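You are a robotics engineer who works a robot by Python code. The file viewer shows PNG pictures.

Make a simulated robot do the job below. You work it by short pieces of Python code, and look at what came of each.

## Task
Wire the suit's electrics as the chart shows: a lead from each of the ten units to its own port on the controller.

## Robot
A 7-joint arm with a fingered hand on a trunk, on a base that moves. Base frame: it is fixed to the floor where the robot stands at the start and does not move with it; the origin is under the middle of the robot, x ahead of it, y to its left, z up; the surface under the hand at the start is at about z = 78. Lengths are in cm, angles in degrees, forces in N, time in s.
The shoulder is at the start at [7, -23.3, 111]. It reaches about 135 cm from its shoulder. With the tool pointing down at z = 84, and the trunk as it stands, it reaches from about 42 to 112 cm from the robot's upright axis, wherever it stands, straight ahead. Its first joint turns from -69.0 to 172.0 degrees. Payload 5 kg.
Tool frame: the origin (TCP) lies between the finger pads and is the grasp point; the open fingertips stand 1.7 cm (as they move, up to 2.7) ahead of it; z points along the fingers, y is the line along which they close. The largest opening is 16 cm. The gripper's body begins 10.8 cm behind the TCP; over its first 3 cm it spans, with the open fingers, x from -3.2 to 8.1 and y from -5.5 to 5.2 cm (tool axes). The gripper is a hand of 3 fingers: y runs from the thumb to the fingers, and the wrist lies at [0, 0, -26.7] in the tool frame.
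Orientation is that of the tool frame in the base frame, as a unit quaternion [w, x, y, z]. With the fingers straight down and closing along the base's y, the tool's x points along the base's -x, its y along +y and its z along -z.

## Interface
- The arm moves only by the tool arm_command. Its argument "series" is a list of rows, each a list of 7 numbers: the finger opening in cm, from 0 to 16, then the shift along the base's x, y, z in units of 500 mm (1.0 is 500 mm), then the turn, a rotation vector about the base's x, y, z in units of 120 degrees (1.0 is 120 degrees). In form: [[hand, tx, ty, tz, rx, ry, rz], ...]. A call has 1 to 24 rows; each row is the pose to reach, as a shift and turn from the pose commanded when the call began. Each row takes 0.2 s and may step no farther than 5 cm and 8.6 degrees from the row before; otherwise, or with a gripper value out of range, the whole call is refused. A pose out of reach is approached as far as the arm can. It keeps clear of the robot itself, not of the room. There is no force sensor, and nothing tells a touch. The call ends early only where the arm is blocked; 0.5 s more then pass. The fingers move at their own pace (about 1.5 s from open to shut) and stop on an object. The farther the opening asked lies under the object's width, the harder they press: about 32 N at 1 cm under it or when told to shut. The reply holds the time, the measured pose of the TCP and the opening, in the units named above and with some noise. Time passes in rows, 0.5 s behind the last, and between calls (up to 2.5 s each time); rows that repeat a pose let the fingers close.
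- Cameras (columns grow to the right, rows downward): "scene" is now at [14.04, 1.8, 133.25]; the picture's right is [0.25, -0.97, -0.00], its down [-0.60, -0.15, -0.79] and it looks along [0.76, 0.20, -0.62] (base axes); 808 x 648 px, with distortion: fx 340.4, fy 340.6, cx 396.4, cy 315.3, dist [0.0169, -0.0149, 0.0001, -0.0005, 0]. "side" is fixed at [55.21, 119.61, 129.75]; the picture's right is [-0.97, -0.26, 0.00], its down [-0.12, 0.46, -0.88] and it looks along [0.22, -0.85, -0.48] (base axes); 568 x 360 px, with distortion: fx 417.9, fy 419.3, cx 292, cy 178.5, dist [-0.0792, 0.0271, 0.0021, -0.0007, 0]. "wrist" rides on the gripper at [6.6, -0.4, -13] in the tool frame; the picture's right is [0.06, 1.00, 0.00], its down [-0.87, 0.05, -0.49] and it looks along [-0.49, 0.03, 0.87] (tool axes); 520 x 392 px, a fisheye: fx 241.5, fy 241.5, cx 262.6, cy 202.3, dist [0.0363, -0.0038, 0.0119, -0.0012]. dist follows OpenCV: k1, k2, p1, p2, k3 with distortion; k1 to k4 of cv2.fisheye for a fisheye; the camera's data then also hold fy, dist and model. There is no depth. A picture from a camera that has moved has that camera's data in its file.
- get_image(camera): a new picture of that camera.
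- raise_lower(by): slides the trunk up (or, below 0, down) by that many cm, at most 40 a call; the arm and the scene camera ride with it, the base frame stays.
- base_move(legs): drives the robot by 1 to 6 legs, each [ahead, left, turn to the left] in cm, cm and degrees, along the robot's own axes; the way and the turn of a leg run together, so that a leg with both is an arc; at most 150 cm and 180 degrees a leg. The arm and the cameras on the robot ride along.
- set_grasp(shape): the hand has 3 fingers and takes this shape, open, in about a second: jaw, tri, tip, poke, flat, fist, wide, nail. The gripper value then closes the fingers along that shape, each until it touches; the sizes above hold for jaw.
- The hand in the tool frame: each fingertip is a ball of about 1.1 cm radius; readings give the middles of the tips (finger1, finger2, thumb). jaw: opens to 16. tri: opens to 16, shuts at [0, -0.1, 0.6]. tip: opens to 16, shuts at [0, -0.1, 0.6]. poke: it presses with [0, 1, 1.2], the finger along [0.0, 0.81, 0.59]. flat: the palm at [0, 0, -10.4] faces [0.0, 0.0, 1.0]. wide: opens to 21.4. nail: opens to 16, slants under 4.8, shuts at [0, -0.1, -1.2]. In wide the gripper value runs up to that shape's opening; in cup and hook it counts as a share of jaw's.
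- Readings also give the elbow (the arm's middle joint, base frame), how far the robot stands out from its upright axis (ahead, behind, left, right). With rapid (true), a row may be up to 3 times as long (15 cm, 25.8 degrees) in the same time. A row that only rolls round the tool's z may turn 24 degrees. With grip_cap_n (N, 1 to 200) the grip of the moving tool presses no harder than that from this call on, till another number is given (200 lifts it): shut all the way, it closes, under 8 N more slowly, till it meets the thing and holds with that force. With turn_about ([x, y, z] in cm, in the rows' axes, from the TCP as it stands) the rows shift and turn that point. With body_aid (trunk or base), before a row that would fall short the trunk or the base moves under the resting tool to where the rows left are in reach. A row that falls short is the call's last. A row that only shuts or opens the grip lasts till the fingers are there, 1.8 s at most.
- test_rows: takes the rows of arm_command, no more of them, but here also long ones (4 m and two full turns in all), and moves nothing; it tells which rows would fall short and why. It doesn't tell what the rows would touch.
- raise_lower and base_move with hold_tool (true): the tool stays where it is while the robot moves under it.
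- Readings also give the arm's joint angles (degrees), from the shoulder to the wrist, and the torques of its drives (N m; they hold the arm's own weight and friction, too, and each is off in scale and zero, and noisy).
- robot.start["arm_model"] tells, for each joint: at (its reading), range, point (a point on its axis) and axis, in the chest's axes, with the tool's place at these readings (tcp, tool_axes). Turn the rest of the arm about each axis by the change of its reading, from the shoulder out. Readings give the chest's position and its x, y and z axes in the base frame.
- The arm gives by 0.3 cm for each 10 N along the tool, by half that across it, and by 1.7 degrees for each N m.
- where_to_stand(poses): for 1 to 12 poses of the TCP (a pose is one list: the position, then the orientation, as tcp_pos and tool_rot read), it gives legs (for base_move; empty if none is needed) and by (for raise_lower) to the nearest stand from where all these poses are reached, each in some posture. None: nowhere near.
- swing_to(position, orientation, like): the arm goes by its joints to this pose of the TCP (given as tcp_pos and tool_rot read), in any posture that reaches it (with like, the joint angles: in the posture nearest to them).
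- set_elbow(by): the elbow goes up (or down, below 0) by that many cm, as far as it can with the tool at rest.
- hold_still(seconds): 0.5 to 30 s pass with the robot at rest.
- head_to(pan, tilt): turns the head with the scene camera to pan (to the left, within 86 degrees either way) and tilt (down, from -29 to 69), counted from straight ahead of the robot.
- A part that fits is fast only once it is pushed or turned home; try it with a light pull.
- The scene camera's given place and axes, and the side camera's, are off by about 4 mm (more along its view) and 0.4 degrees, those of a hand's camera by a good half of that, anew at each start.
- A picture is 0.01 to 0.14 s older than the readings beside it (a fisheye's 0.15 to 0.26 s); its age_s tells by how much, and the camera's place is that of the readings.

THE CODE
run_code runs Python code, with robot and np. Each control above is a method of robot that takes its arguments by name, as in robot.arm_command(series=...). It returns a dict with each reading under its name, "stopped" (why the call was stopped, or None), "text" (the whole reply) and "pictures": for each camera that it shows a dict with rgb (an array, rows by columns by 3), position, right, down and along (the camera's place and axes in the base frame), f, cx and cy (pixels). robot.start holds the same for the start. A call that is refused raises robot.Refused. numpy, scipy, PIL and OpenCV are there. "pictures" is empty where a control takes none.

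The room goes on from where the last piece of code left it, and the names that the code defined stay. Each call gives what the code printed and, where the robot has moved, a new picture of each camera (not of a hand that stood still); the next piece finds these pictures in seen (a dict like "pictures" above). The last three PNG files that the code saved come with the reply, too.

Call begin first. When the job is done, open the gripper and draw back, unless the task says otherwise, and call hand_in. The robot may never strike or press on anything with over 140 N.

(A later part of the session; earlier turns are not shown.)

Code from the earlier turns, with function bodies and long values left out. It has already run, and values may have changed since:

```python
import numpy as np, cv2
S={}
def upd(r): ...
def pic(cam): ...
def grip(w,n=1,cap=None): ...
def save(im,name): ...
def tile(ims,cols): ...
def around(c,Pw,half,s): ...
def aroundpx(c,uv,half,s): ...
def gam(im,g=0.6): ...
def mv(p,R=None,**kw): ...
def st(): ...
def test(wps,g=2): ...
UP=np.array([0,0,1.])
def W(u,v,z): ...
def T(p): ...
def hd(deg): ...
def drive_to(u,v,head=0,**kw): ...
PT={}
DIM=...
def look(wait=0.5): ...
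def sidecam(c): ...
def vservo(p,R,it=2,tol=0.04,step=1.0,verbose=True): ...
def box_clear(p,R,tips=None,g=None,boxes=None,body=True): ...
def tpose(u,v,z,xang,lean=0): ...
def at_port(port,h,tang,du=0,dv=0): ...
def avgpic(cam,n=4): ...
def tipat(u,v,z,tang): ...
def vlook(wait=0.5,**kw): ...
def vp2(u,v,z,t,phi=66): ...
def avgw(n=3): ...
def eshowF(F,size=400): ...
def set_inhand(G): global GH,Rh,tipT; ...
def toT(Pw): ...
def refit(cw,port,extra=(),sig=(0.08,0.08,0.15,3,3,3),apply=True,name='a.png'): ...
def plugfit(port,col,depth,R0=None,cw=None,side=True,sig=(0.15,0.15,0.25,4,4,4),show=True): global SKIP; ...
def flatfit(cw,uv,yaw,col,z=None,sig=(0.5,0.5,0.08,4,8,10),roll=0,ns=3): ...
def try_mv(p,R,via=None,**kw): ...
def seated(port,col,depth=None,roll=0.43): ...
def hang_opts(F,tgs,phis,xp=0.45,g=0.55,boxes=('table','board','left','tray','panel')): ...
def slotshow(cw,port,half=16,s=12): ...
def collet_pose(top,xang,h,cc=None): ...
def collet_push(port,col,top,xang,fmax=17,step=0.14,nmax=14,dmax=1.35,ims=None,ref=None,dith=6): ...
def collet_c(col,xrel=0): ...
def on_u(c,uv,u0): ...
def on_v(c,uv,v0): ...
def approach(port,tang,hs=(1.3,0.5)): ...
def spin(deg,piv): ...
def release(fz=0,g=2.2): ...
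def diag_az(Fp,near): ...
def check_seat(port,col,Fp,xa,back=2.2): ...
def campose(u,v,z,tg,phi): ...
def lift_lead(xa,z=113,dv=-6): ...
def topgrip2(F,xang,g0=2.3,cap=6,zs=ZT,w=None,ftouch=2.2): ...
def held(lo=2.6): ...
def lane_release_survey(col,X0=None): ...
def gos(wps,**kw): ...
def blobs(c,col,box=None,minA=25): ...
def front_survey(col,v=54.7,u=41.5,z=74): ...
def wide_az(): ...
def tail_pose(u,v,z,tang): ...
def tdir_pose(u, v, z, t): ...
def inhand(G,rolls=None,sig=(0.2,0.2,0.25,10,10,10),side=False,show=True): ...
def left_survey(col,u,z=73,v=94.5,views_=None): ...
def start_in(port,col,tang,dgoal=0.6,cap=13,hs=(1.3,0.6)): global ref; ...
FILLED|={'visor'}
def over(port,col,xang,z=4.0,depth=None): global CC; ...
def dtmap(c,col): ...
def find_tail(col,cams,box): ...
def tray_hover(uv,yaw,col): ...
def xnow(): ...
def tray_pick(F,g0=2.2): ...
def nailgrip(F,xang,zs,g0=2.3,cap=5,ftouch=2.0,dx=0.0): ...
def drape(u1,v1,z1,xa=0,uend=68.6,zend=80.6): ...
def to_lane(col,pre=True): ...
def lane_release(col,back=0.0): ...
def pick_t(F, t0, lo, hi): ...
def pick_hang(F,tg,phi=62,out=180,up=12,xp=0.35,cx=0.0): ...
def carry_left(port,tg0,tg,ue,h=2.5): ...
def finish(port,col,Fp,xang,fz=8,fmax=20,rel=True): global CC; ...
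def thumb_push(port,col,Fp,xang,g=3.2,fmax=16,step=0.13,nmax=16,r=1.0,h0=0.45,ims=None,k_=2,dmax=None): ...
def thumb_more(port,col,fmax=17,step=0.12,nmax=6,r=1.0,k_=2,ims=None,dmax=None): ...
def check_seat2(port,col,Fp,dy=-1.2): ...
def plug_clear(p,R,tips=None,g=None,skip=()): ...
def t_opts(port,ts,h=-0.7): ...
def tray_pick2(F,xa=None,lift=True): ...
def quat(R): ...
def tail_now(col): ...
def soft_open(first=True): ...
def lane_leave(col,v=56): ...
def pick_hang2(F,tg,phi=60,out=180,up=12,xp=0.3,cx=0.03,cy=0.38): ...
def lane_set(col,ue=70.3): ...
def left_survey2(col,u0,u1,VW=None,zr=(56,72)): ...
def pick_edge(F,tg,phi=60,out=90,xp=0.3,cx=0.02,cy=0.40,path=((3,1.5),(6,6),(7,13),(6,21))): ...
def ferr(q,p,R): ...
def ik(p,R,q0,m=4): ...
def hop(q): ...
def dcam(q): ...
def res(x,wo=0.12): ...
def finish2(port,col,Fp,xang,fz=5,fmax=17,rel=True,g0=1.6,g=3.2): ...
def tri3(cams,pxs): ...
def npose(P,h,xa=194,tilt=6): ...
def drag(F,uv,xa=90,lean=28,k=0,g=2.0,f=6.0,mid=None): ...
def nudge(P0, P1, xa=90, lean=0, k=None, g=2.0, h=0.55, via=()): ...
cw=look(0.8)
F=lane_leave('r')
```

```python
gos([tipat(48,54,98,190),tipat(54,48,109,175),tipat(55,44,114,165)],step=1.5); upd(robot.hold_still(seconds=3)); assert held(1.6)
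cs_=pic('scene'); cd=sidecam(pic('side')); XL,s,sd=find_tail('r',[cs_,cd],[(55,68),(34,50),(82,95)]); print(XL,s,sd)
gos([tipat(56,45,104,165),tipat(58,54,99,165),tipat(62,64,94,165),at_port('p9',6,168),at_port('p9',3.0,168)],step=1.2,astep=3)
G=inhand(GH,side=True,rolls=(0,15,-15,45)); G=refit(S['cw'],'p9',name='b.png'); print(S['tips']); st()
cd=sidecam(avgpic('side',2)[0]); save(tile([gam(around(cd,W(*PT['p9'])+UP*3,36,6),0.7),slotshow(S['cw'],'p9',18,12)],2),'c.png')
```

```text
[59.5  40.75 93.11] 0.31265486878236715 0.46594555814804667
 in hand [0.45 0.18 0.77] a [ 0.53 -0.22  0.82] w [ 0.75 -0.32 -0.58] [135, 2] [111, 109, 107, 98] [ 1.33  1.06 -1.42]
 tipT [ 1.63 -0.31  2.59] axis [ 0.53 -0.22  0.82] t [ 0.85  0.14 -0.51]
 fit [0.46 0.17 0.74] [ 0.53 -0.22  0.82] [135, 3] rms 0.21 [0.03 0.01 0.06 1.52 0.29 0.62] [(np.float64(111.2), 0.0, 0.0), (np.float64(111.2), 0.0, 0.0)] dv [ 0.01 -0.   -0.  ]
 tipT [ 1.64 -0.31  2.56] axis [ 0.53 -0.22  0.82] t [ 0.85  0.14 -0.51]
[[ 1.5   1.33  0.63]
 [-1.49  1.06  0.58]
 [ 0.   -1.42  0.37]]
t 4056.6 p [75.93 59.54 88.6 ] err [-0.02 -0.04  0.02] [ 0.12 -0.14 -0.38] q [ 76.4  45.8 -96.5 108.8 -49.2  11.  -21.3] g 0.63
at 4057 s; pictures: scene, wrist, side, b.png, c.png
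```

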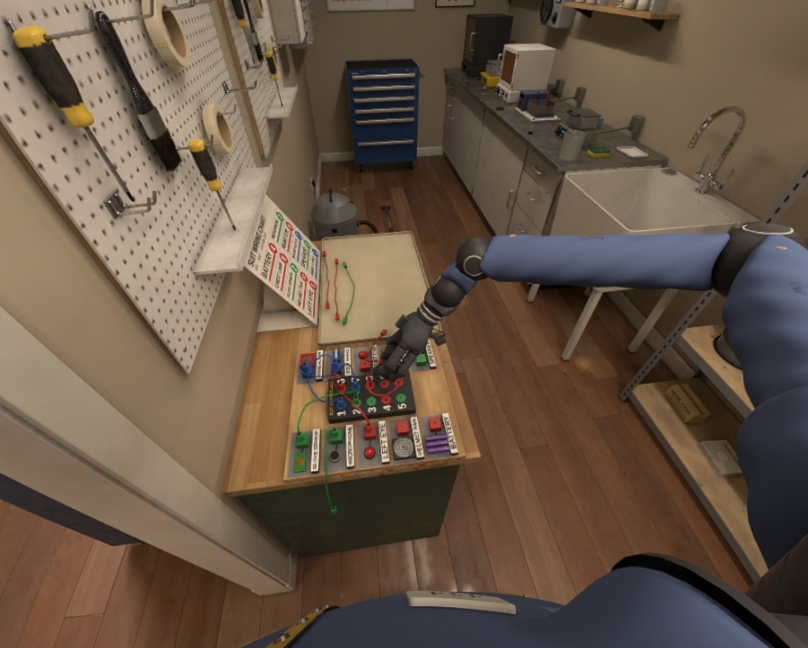

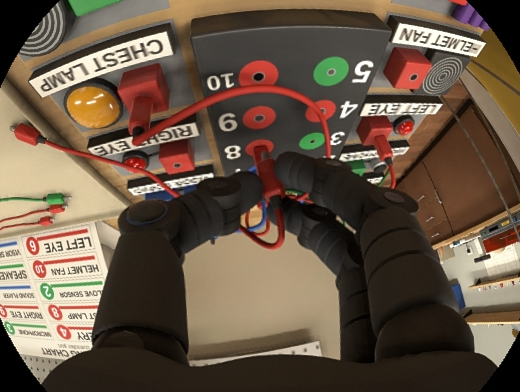

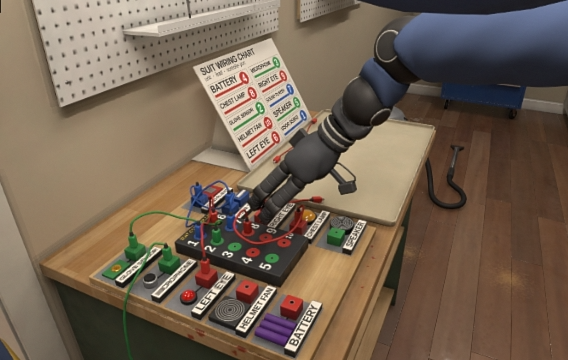

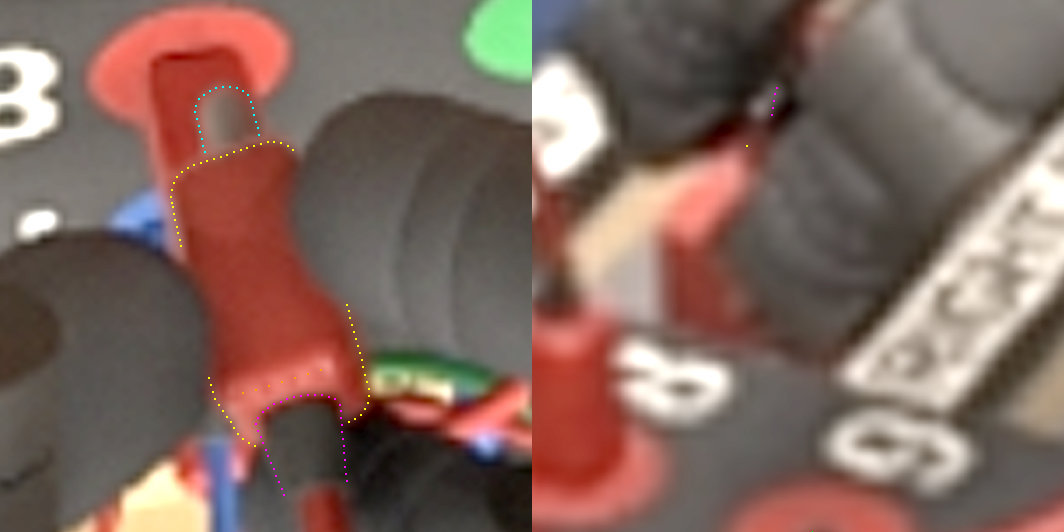

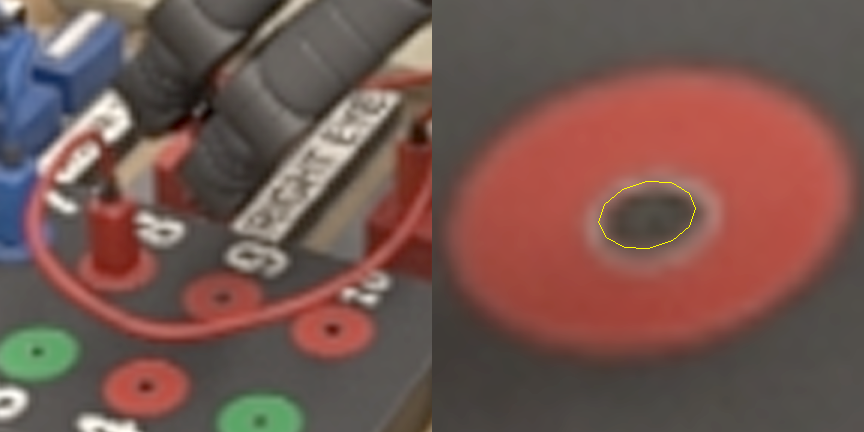

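```python
mv(*at_port('p9',2.3,180),step=0.8,astep=3)
Fp,log=start_in('p9','r',180,dgoal=0.65)
```

```text
fit [0.46 0.18 0.77] [ 0.53 -0.22  0.82] [124, 12] rms 0.24 [0.02 0.01 0.06 1.94 0.33 0.64] [(np.float64(103.3), 0.0, 0.0), (np.float64(103.2), 0.0, 0.1)] dv [0.01 0.   0.01]
 tipT [ 1.63 -0.31  2.59] axis [ 0.53 -0.22  0.82] t [ 0.85  0.14 -0.51]
 fit [0.44 0.19 0.8 ] [ 0.53 -0.22  0.82] [125, 14] rms 0.23 [0.02 0.01 0.05 1.83 0.33 0.59] [(np.float64(110.4), 0.0, 0.0), (np.float64(110.1), 0.0, 0.1)] dv [0.01 0.   0.  ]
 tipT [ 1.61 -0.3   2.63] axis [ 0.53 -0.22  0.82] t [ 0.85  0.14 -0.51]
  vservo [ 0.07  0.04 -0.  ] [ 0.02  0.39 -0.29] 36
  vservo [ 0.03 -0.05  0.02] [ 0.03  0.4  -0.28] 35
  vservo [-0.06 -0.03  0.04] [-0.    0.32 -0.3 ] 35
  d -0.01 F 1.2 [0.09 0.02] [ 1.33  1.06 -1.42]
  d 0.11 F 2.8 [ 0.01 -0.  ] [ 1.33  1.06 -1.42]
  d 0.22 F 3.8 [0.01 0.01] [ 1.33  1.06 -1.42]
  d 0.34 F 2.7 [-0.02 -0.02] [ 1.33  1.06 -1.42]
  d 0.39 F 5.5 [-0.03  0.02] [ 1.33  1.06 -1.29]
  depth 0.30 axis [ 0.02 -0.03 -1.  ] n [-0.49  0.87 -0.03] [94, 15] sdz 0.03
  depth 0.40 axis [ 0.06 -0.01 -1.  ] n [-0.47  0.88 -0.03] [109, 14] sdz 0.03
     F 5.6 tool z 2.51 [ 1.4   0.89 -1.21]
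  depth 0.43 axis [ 0.03  0.01 -1.  ] n [-0.51  0.86 -0.01] [111, 10] sdz 0.03
     F 7.0 tool z 2.42 [ 1.39  0.79 -1.21]
  depth 0.50 axis [ 0.04  0.   -1.  ] n [-0.55  0.84 -0.02] [112, 8] sdz 0.03
     F 8.3 tool z 2.30 [ 1.39  0.79 -1.21]
  depth 0.66 axis [ 0.02  0.01 -1.  ] n [-0.55  0.83 -0.  ] [108, 5] sdz 0.03
     F 7.8 tool z 2.06 [ 1.39  0.79 -1.21]
at 4078 s; pictures: scene, wrist, side, b.png, a.png
```

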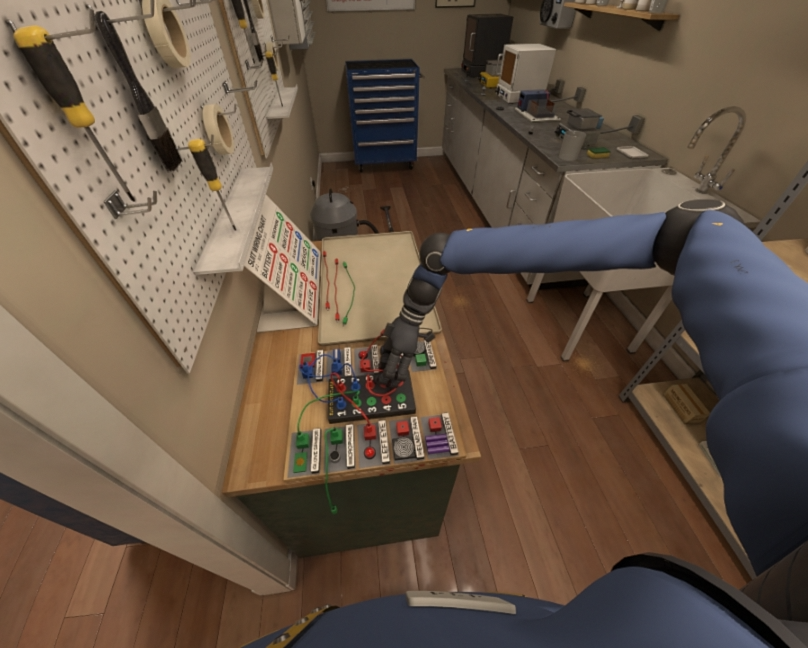

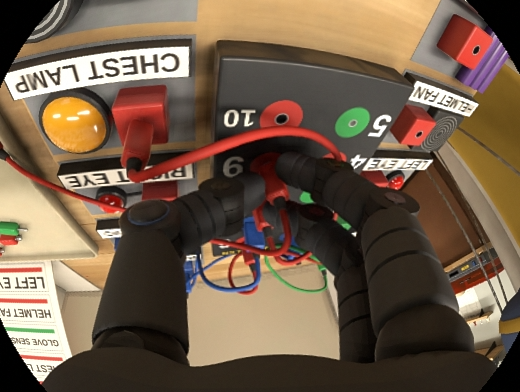

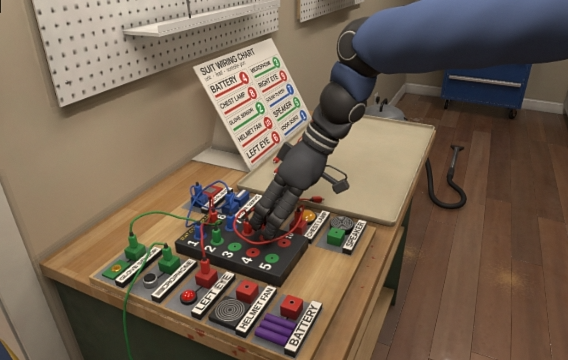

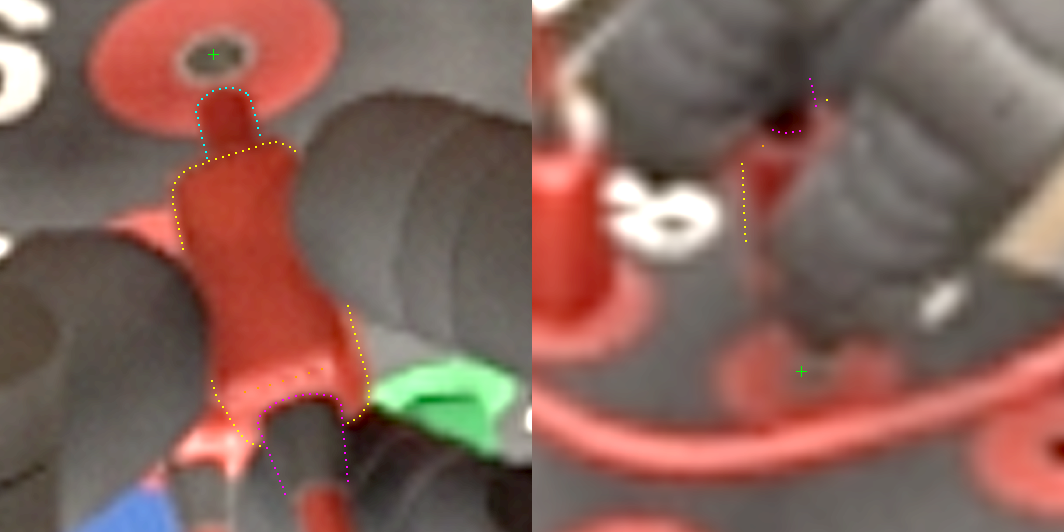

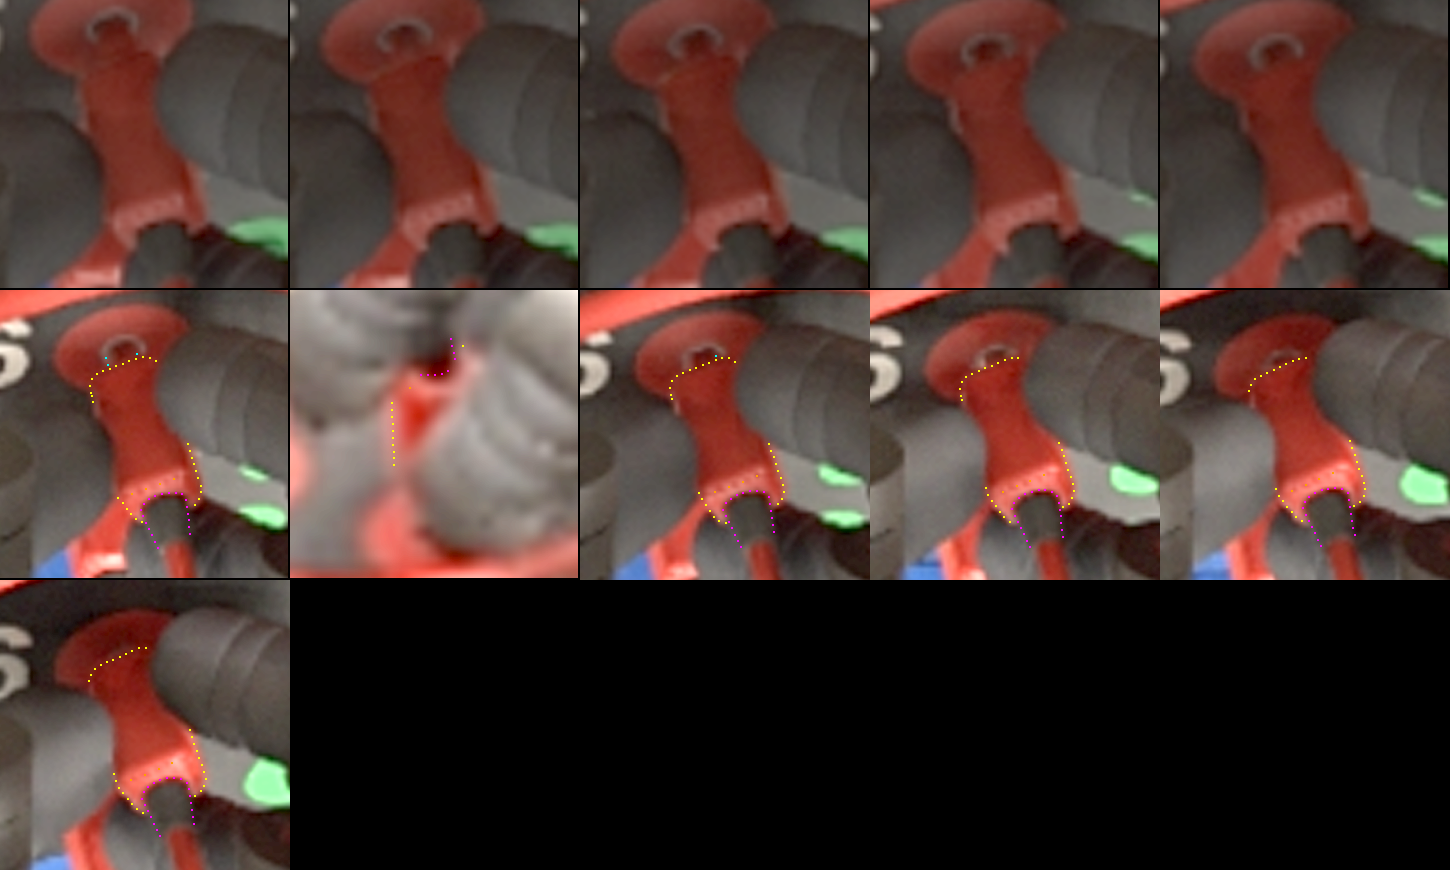

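```python
Fp,log=finish('p9','r',Fp,180,fz=7)
```

```text
depth 0.53 axis [-0.03 -0.01 -1.  ] n [-0.56  0.83  0.  ] [130, 18] sdz 0.07
  depth 0.53 axis [-0.03 -0.01 -1.  ] n [-0.53  0.85  0.01] [131, 18] sdz 0.07
  depth 0.54 axis [-0.03 -0.02 -1.  ] n [-0.6  0.8  0. ] [128, 20] sdz 0.07
 diag 169.09782627366587
 CC [-0.03  1.76  1.33]
  d 0.34 F 2.0 [0.09 0.11] [ 1.85  1.89 -1.95] [0.65 0.71 0.54]
  d 0.35 F 6.0 [-0.04  0.  ] [ 1.85  1.6  -1.95] [0.65 0.57 0.54]
  d 0.41 F 8.6 [-0.01 -0.06] [ 1.85  1.82 -1.95] [0.65 0.59 0.54]
  d 0.50 F 10.1 [-0.03 -0.05] [ 1.85  1.82 -1.95] [0.65 0.59 0.54]
  d 0.49 F 12.3 [ 0.01 -0.01] [ 1.85  1.82 -1.95] [0.65 0.59 0.54]
  d 0.52 F 15.3 [0.02 0.01] [ 1.85  1.82 -1.95] [0.65 0.59 0.54]
  d 0.58 F 18.4 [0.03 0.02] [ 1.85  1.82 -1.95] [0.65 0.59 0.54]
  d 0.58 F 19.5 [0.05 0.04] [ 1.85  1.88 -1.95] [0.65 0.56 0.54]
  d 0.55 F 23.9 [ 0.01 -0.06] [ 1.85  1.88 -1.95] [0.65 0.56 0.54]
  depth 0.78 axis [-0.05 -0.02 -1.  ] n [-0.43  0.9   0.01] [128, 19] sdz 0.07
at 4103 s; pictures: scene, wrist, side, a.png, b.png
```

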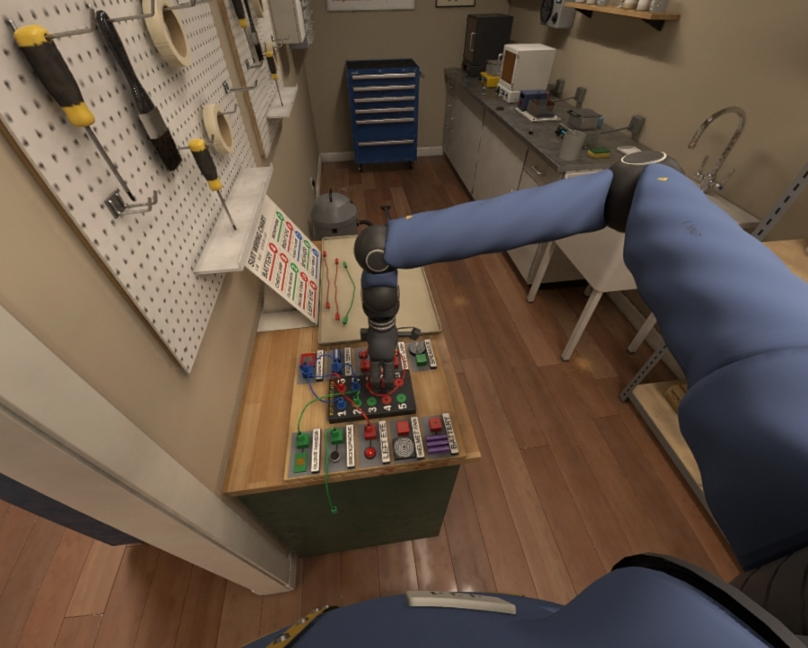

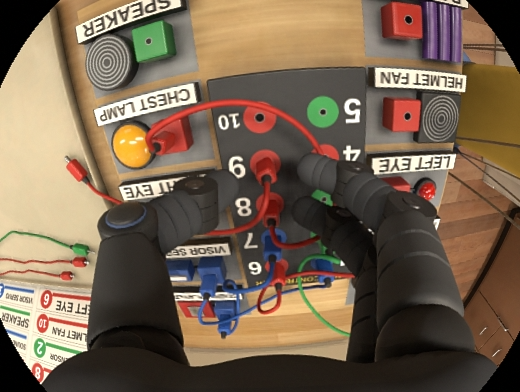

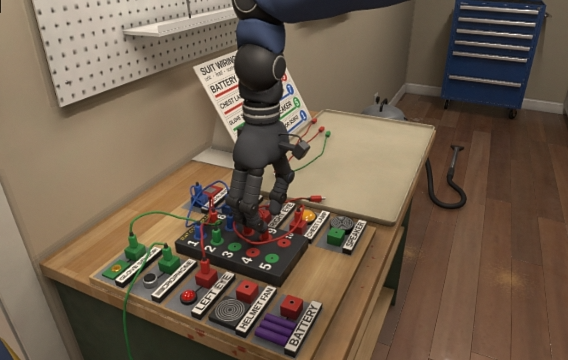

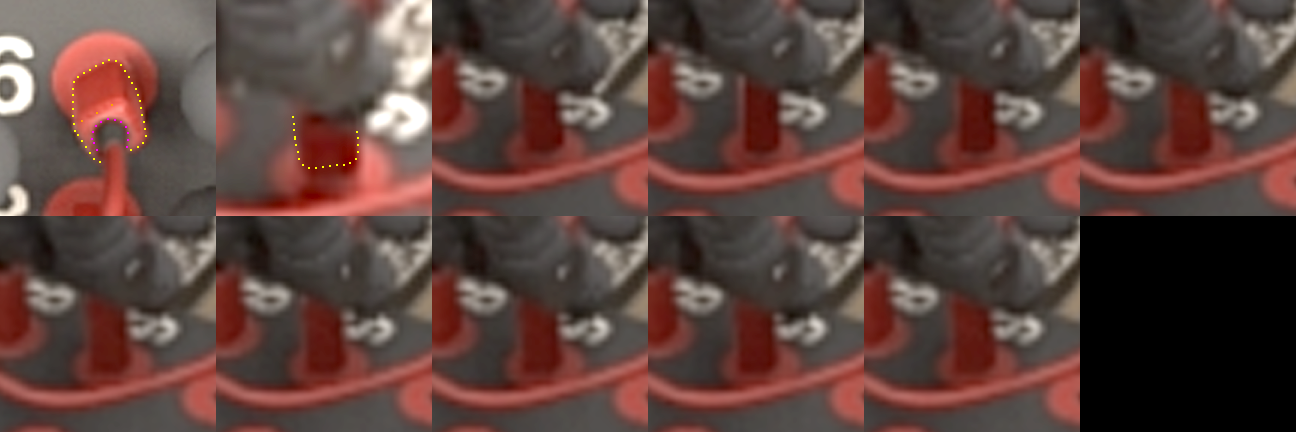

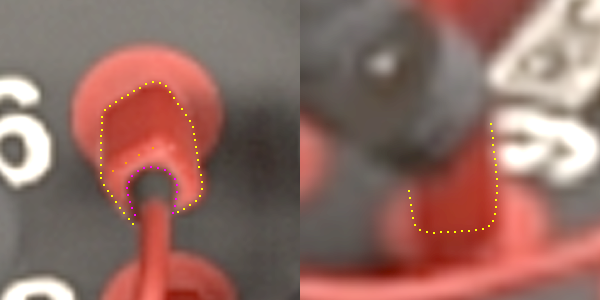

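```python
FILLED.add('p9')
code='''
def lowview(u,v,z,t,port,via=None,half=60,s=8,g=3):
    pc,Rc=campose(u,v,z,t,0); cl=box_clear(pc,Rc,g=g); pl=plug_clear(pc,Rc,g=g); print(min(cl.values()),pl); assert min(cl.values())>0.4 and min(pl.values())>0.5
    ok=try_mv(pc,Rc,via=(via or [])+[campose(u,v,z+7,t,6)],g=g,step=1.6,astep=4)
    if ok:
        cw=avgw(4); save(gam(around(cw,W(*PT[port])+UP*1.5,half,s),0.6)[::-1,::-1],'a.png'); return cw
'''
open('lib20.py','a').write(code); exec(code)
gos([(S['cp']+UP*9,S['cR'])],step=1.5)
cw=lowview(52.5,75,83.7,167,'p9',via=[vp2(60,74,101,170,50)]); st()
```

```text
1.61 {'p9': 3.42, 'p8': 3.99, 'chest': 5.45}
t 4113.4 p [76.3  60.93 90.32] err [-0.1  -0.04 -0.04] [ 0.22 -0.13  0.07] q [  53.8   55.4 -102.7  107.    18.6   28.5  -35.6] g 2.93
at 4113 s; pictures: scene, wrist, side, a.png
```

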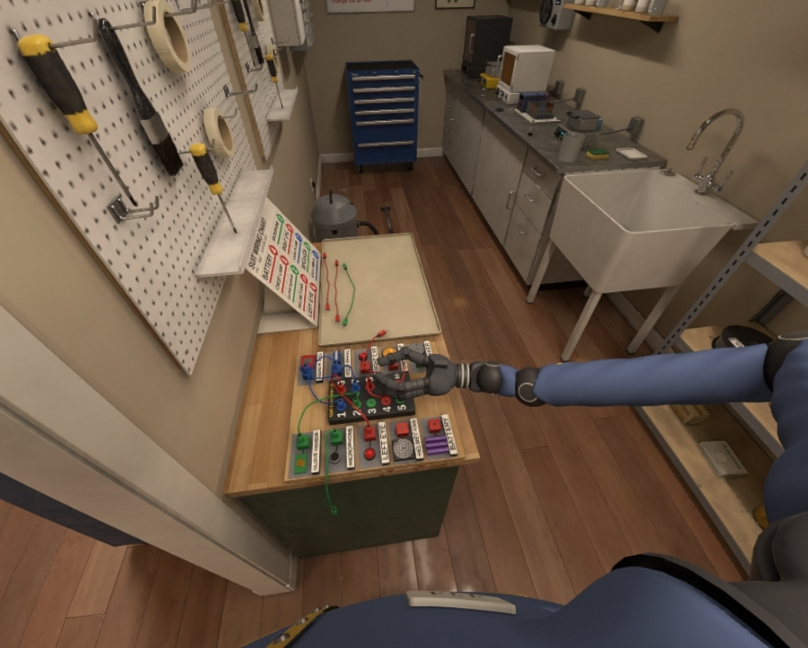

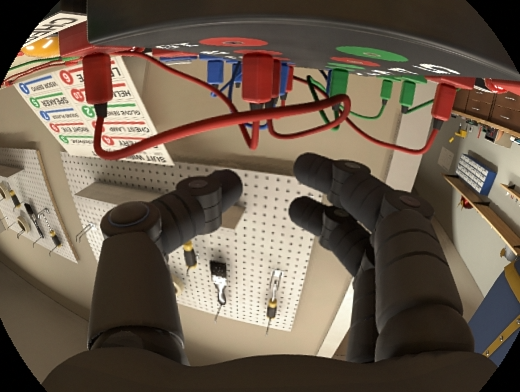

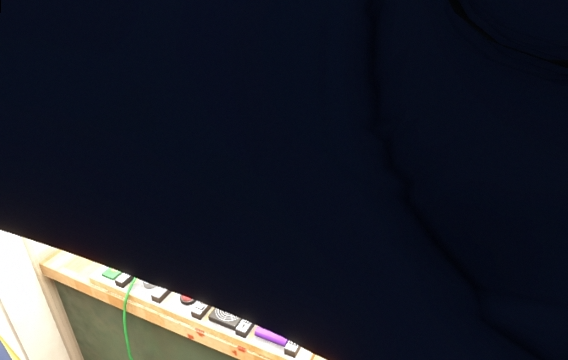

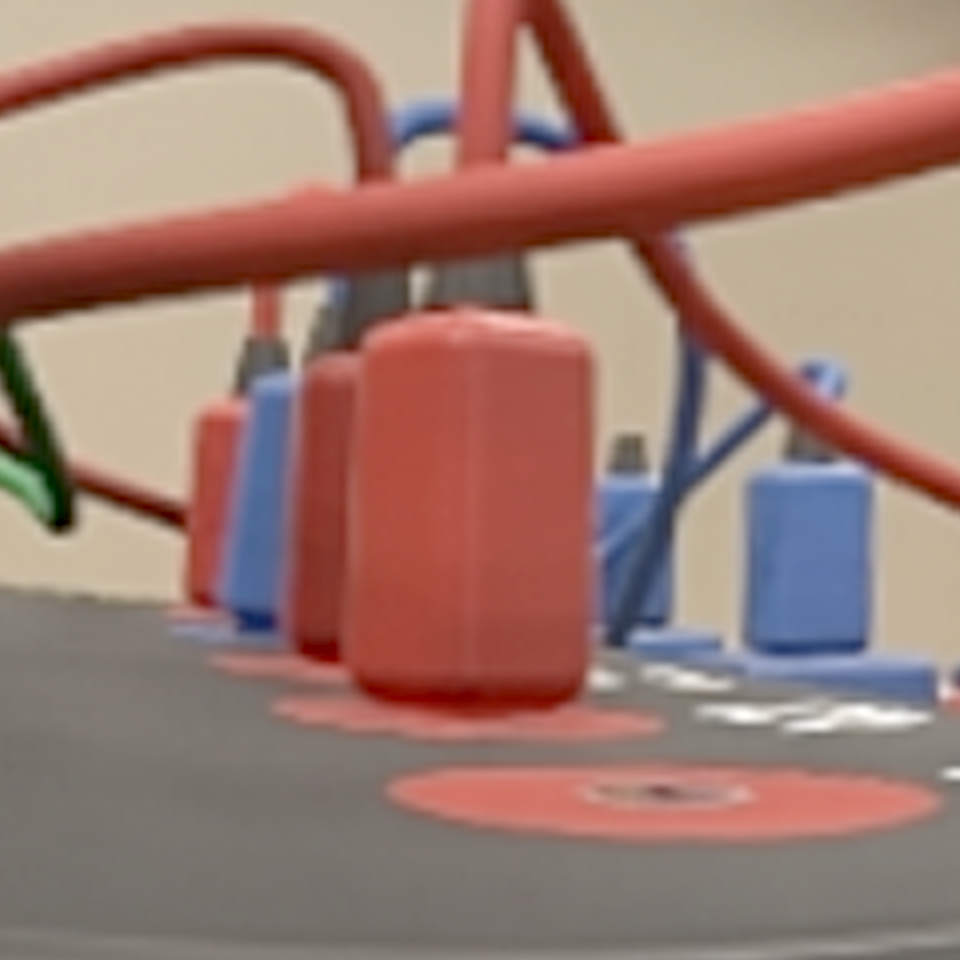

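```python
code='''
def repress(port,col,xang,g=3.2,depth=None,roll=0.43,fmax=17,pre=True):
    global Fp
    D=DIM[col]; u,v,z=PT[port]; R=tpose(0,0,0,xang)[1]; depth=D['tip']-0.1 if depth is None else depth
    if pre: gos([(W(u,v,z+12),R)],g=g,step=1.8,astep=4)
    S['off']=np.zeros(3)
    Fp=seated(port,col,depth,roll); Fp['depth']=depth
    return finish2(port,col,Fp,xang,rel=False,g=g,fmax=fmax)
'''
open('lib20.py','a').write(code); exec(code)
gos([campose(52.5,75,92,167,6),vp2(62,74,101,175,55)],step=1.8,astep=4)
Fp,log=repress('p7','b',190,g=6.2,depth=0.75)
```

```text
depth 0.76 axis [ 0.02 -0.02 -1.  ] n [ 1.   -0.03  0.02] [129, 31] sdz 0.06
  d 0.39 F 0.6 [ 0.01 -0.  ] [ 0.   -4.29  0.5 ]
  d 0.44 F 2.1 [0.03 0.03] [ 0.   -4.29  0.5 ]
  d 0.47 F 4.6 [0.04 0.06] [ 0.   -4.29  0.5 ]
  d 0.51 F 7.6 [-0.06 -0.01] [ 0.   -4.29  0.5 ]
  d 0.58 F 8.1 [0.02 0.  ] [ 0.   -4.29  0.5 ]
  d 0.61 F 10.1 [ 0.03 -0.01] [ 0.   -4.29  0.5 ]
  d 0.68 F 11.6 [-0.02 -0.02] [ 0.   -4.29  0.5 ]
  d 0.75 F 15.7 [ 0.08 -0.02] [-0.08 -4.24  0.5 ]
  d 0.78 F 15.6 [0.05 0.02] [-0.08 -4.24  0.5 ]
  d 0.83 F 19.1 [ 0.03 -0.03] [-0.08 -4.24  0.5 ]
  depth 0.85 axis [ 0.   -0.09 -1.  ] n [1. 0. 0.] [115, 36] sdz 0.06
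[95]
at 4140 s; pictures: scene, wrist, side, a.png, b.png
```

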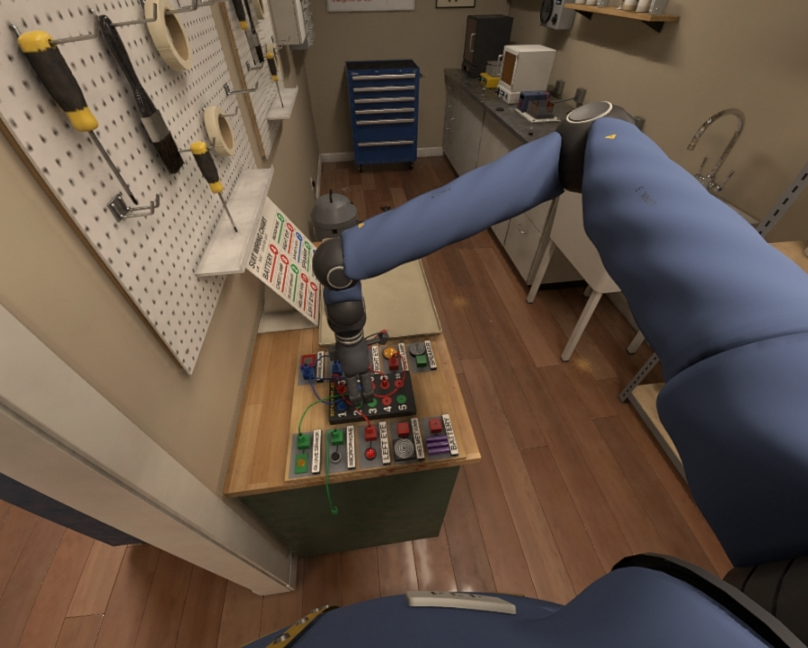

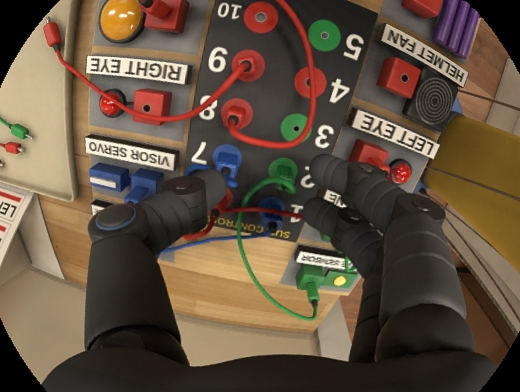

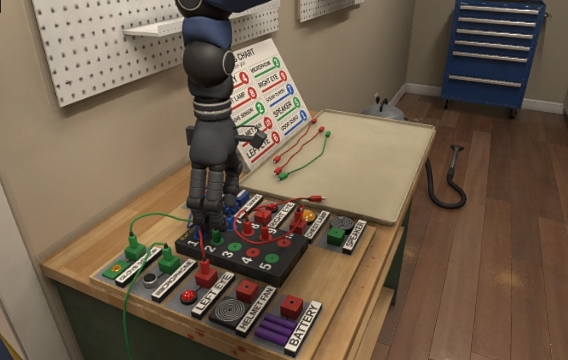

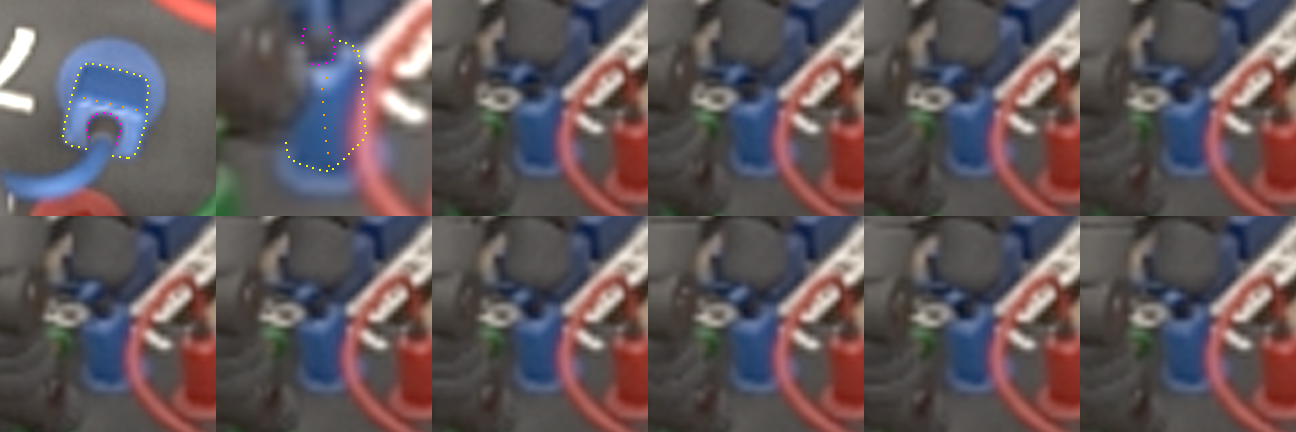

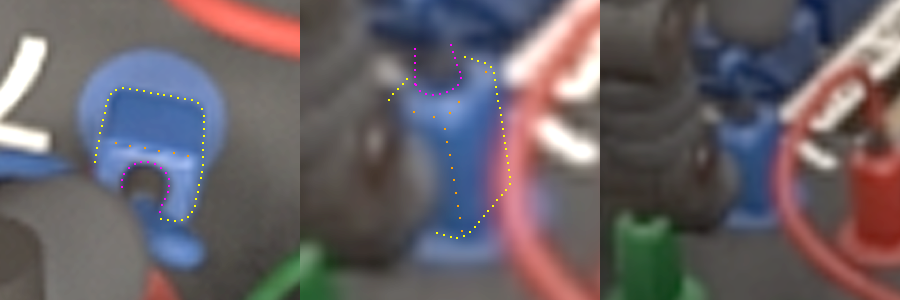

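```python
gos([(S['cp']+UP*9,S['cR'])],step=1.5)
cw=lowview(54.8,78.2,84.0,160,'p7',via=[vp2(61,75,101,165,50)],half=50,s=9); st()
```

```text
1.01 {'p9': 3.7, 'p8': 4.1, 'p2': 4.17}
t 4150.6 p [78.73 62.26 90.63] err [ 0.15 -0.03 -0.03] [-0.02 -0.41 -0.09] q [  51.2   55.2 -103.7  111.9   24.2   18.8  -38.4] g 3.02
at 4151 s; pictures: scene, wrist, side, a.png
```

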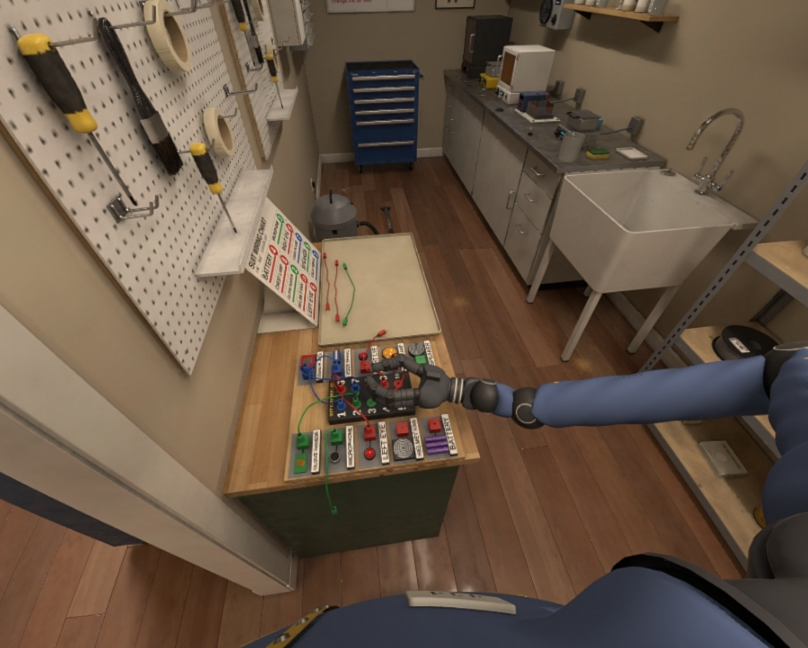

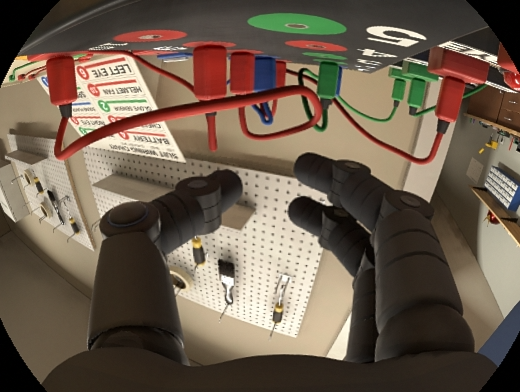

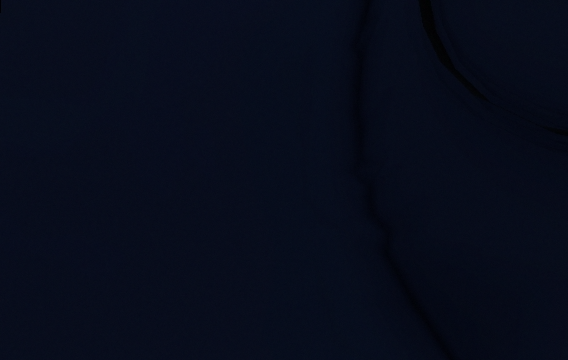

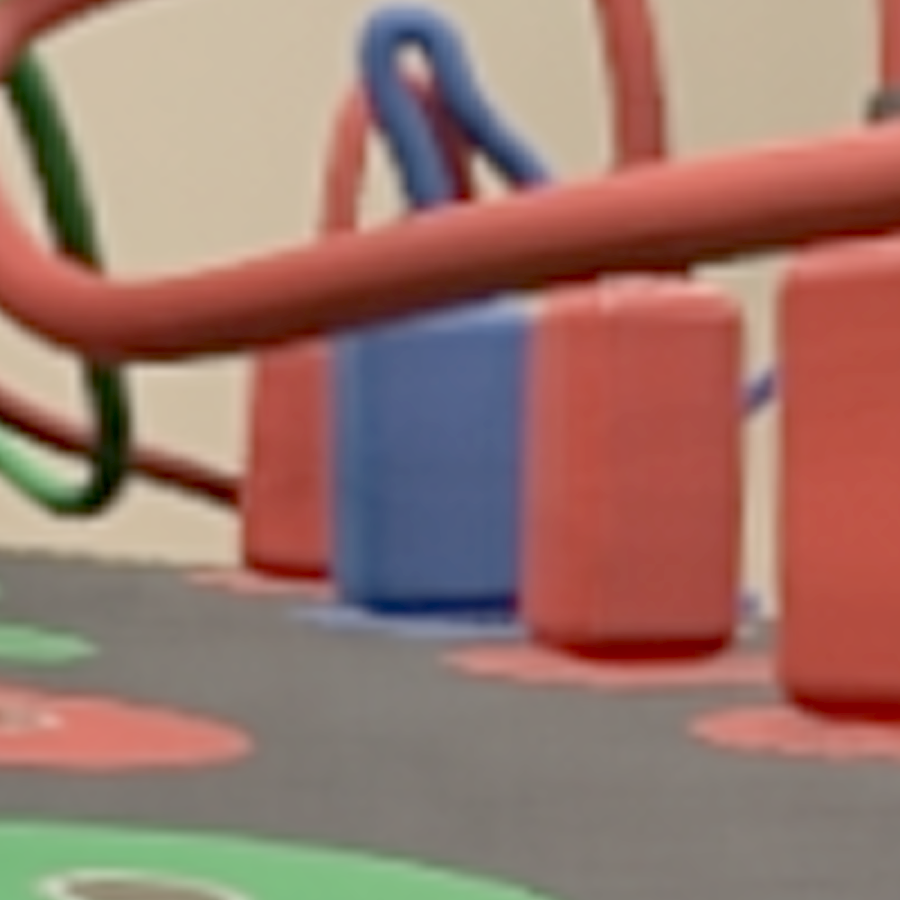

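```python
u,v,z=PT['p7']; path=[campose(54.8,78,92,162,6),vp2(62,74,101,180,55),tpose(70,72,99,225),tpose(u+2.5,v,94,270)]
print(test(path)[:100]); gos(path,g=5.5,step=1.8,astep=4); S['off']=np.zeros(3); st()
Fp=seated('p7','b',0.88); top_=Fp['p']+UP*DIM['b']['L']/2; CC=np.array([0,2.2,1.2]); p,R=collet_pose(top_,270,1.6); print(plug_clear(*collet_pose(top_,270,0,cc=np.array([0,3.85,1.15])),g=5.5,skip=('p7',)))
mv(p,R,step=1.0); cw=vlook(); S['off']=S['cp']-S['vp']
Fp=plugfit('p7','b',0.88,R0=Fp['R'],cw=cw,sig=(0.15,0.2,0.2,4,6,6)); save(tile([gam(aroundpx(cw,(290,175),60,3),0.7)]+eshowF(Fp,360),3),'a.png')
```

```text
every row is in reach
fingertips at the last pose, as now bent (base frame): [[83.5, 57.1, 93.3], [8
t 4161.5 p [86.39 58.22 93.91] err [ 0.22 -0.01 -0.09] [ 0.09  0.07 -0.16] q [ 103.9   11.6 -119.   109.   -61.4    4.5  -84.8] g 5.5
{'p2': 1.58, 'p8': 1.59, 'p6': 2.11}
  depth 0.85 axis [-0.01 -0.1  -1.  ] n [ 1.    0.   -0.01] [80, 31] sdz 0.05
at 4164 s; pictures: scene, wrist, side, a.png
```

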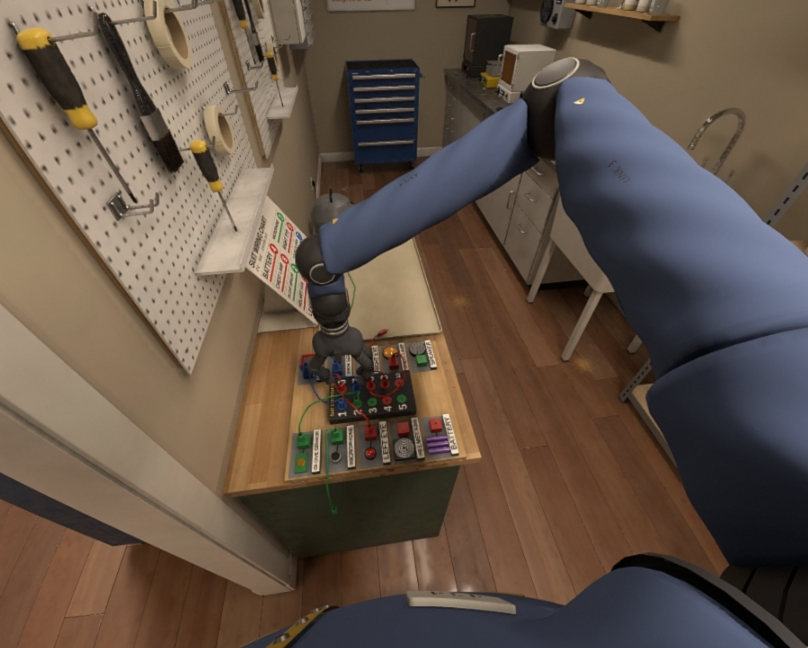

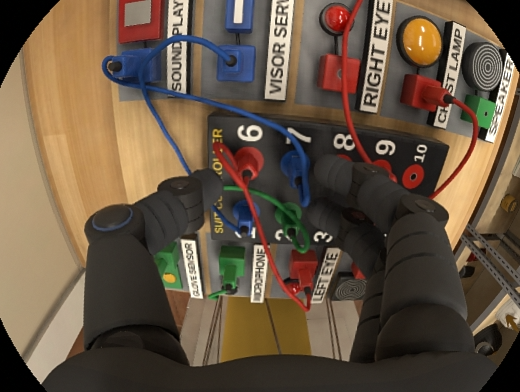

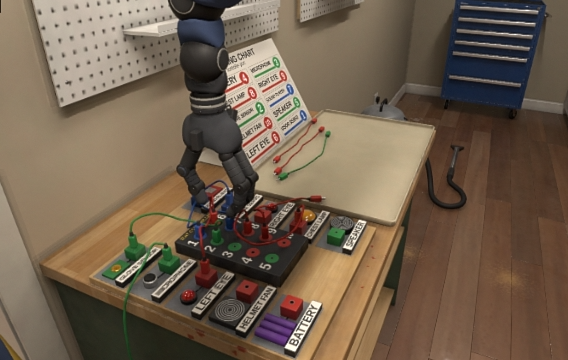

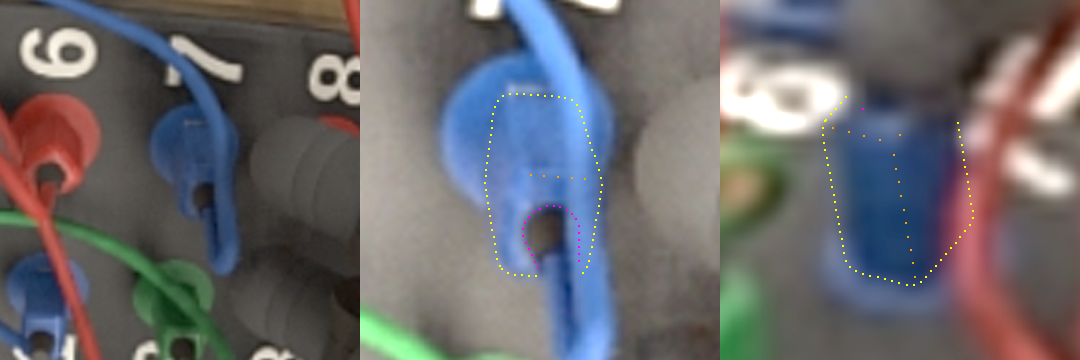

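```python
top_=Fp['p']-Fp['R'][:,0]*DIM['b']['L']/2; print(T(top_))
grip(5.5,2,cap=40); cw=vlook(); CC=(S['tips'][0]+S['tips'][1])/2+[0,-0.05,0.62]
ims=[]
for du,h in ((-1.8,0.55),(1.0,0.55),(0,0.5)):
    p,R=collet_pose(top_+hd(0)*du,270,h); mv(p+S['off'],R,step=0.4); cw=vlook(); ims.append(gam(aroundpx(cw,(305,180),45,2.4),0.7))
vservo(*collet_pose(top_,270,0.35),it=1,verbose=False)
log=collet_push('p7','b',top_,270,ims=ims,fmax=22,nmax=16,dmax=1.3); ims.append(gam(aroundpx(S['cw'],(305,180),45,2.4),0.7)); save(tile(ims,6),'a.png')
```

```text
[72.88 71.93 85.11]
  d 0.67 F 0.6 [-0.04  0.29] [ 3.84  3.81 -3.83] [0.59 0.53 0.51]
  d 0.71 F 3.5 [-0.    0.29] [ 3.84  3.81 -3.83] [0.59 0.53 0.51]
  d 0.82 F 1.1 [-0.03  0.2 ] [ 3.87  3.81 -3.83] [0.65 0.53 0.51]
  d 0.81 F 5.3 [-0.04  0.2 ] [ 3.81  3.76 -3.83] [0.7  0.64 0.51]
  d 0.87 F 5.8 [-0.04  0.1 ] [ 3.79  3.75 -3.83] [0.6  0.61 0.51]
  d 0.93 F 8.4 [-0.06 -0.04] [ 3.79  3.75 -3.83] [0.65 0.61 0.51]
  d 0.96 F 12.0 [-0.07 -0.02] [ 3.83  3.75 -3.83] [0.56 0.61 0.51]
  d 0.98 F 10.9 [-0.   -0.05] [ 3.92  3.75 -3.83] [0.58 0.61 0.51]
  d 0.98 F 15.5 [-0.01 -0.05] [ 3.74  3.75 -3.83] [0.59 0.61 0.51]
  d 0.97 F 18.7 [-0.03 -0.04] [ 3.74  3.75 -3.83] [0.59 0.61 0.51]
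  d 1.01 F 21.0 [-0.02 -0.03] [ 3.74  3.75 -3.83] [0.59 0.61 0.51]
  d 1.02 F 24.1 [-0.   -0.03] [ 3.74  3.75 -3.83] [0.59 0.61 0.51]
at 4186 s; pictures: scene, wrist, side, a.png
```

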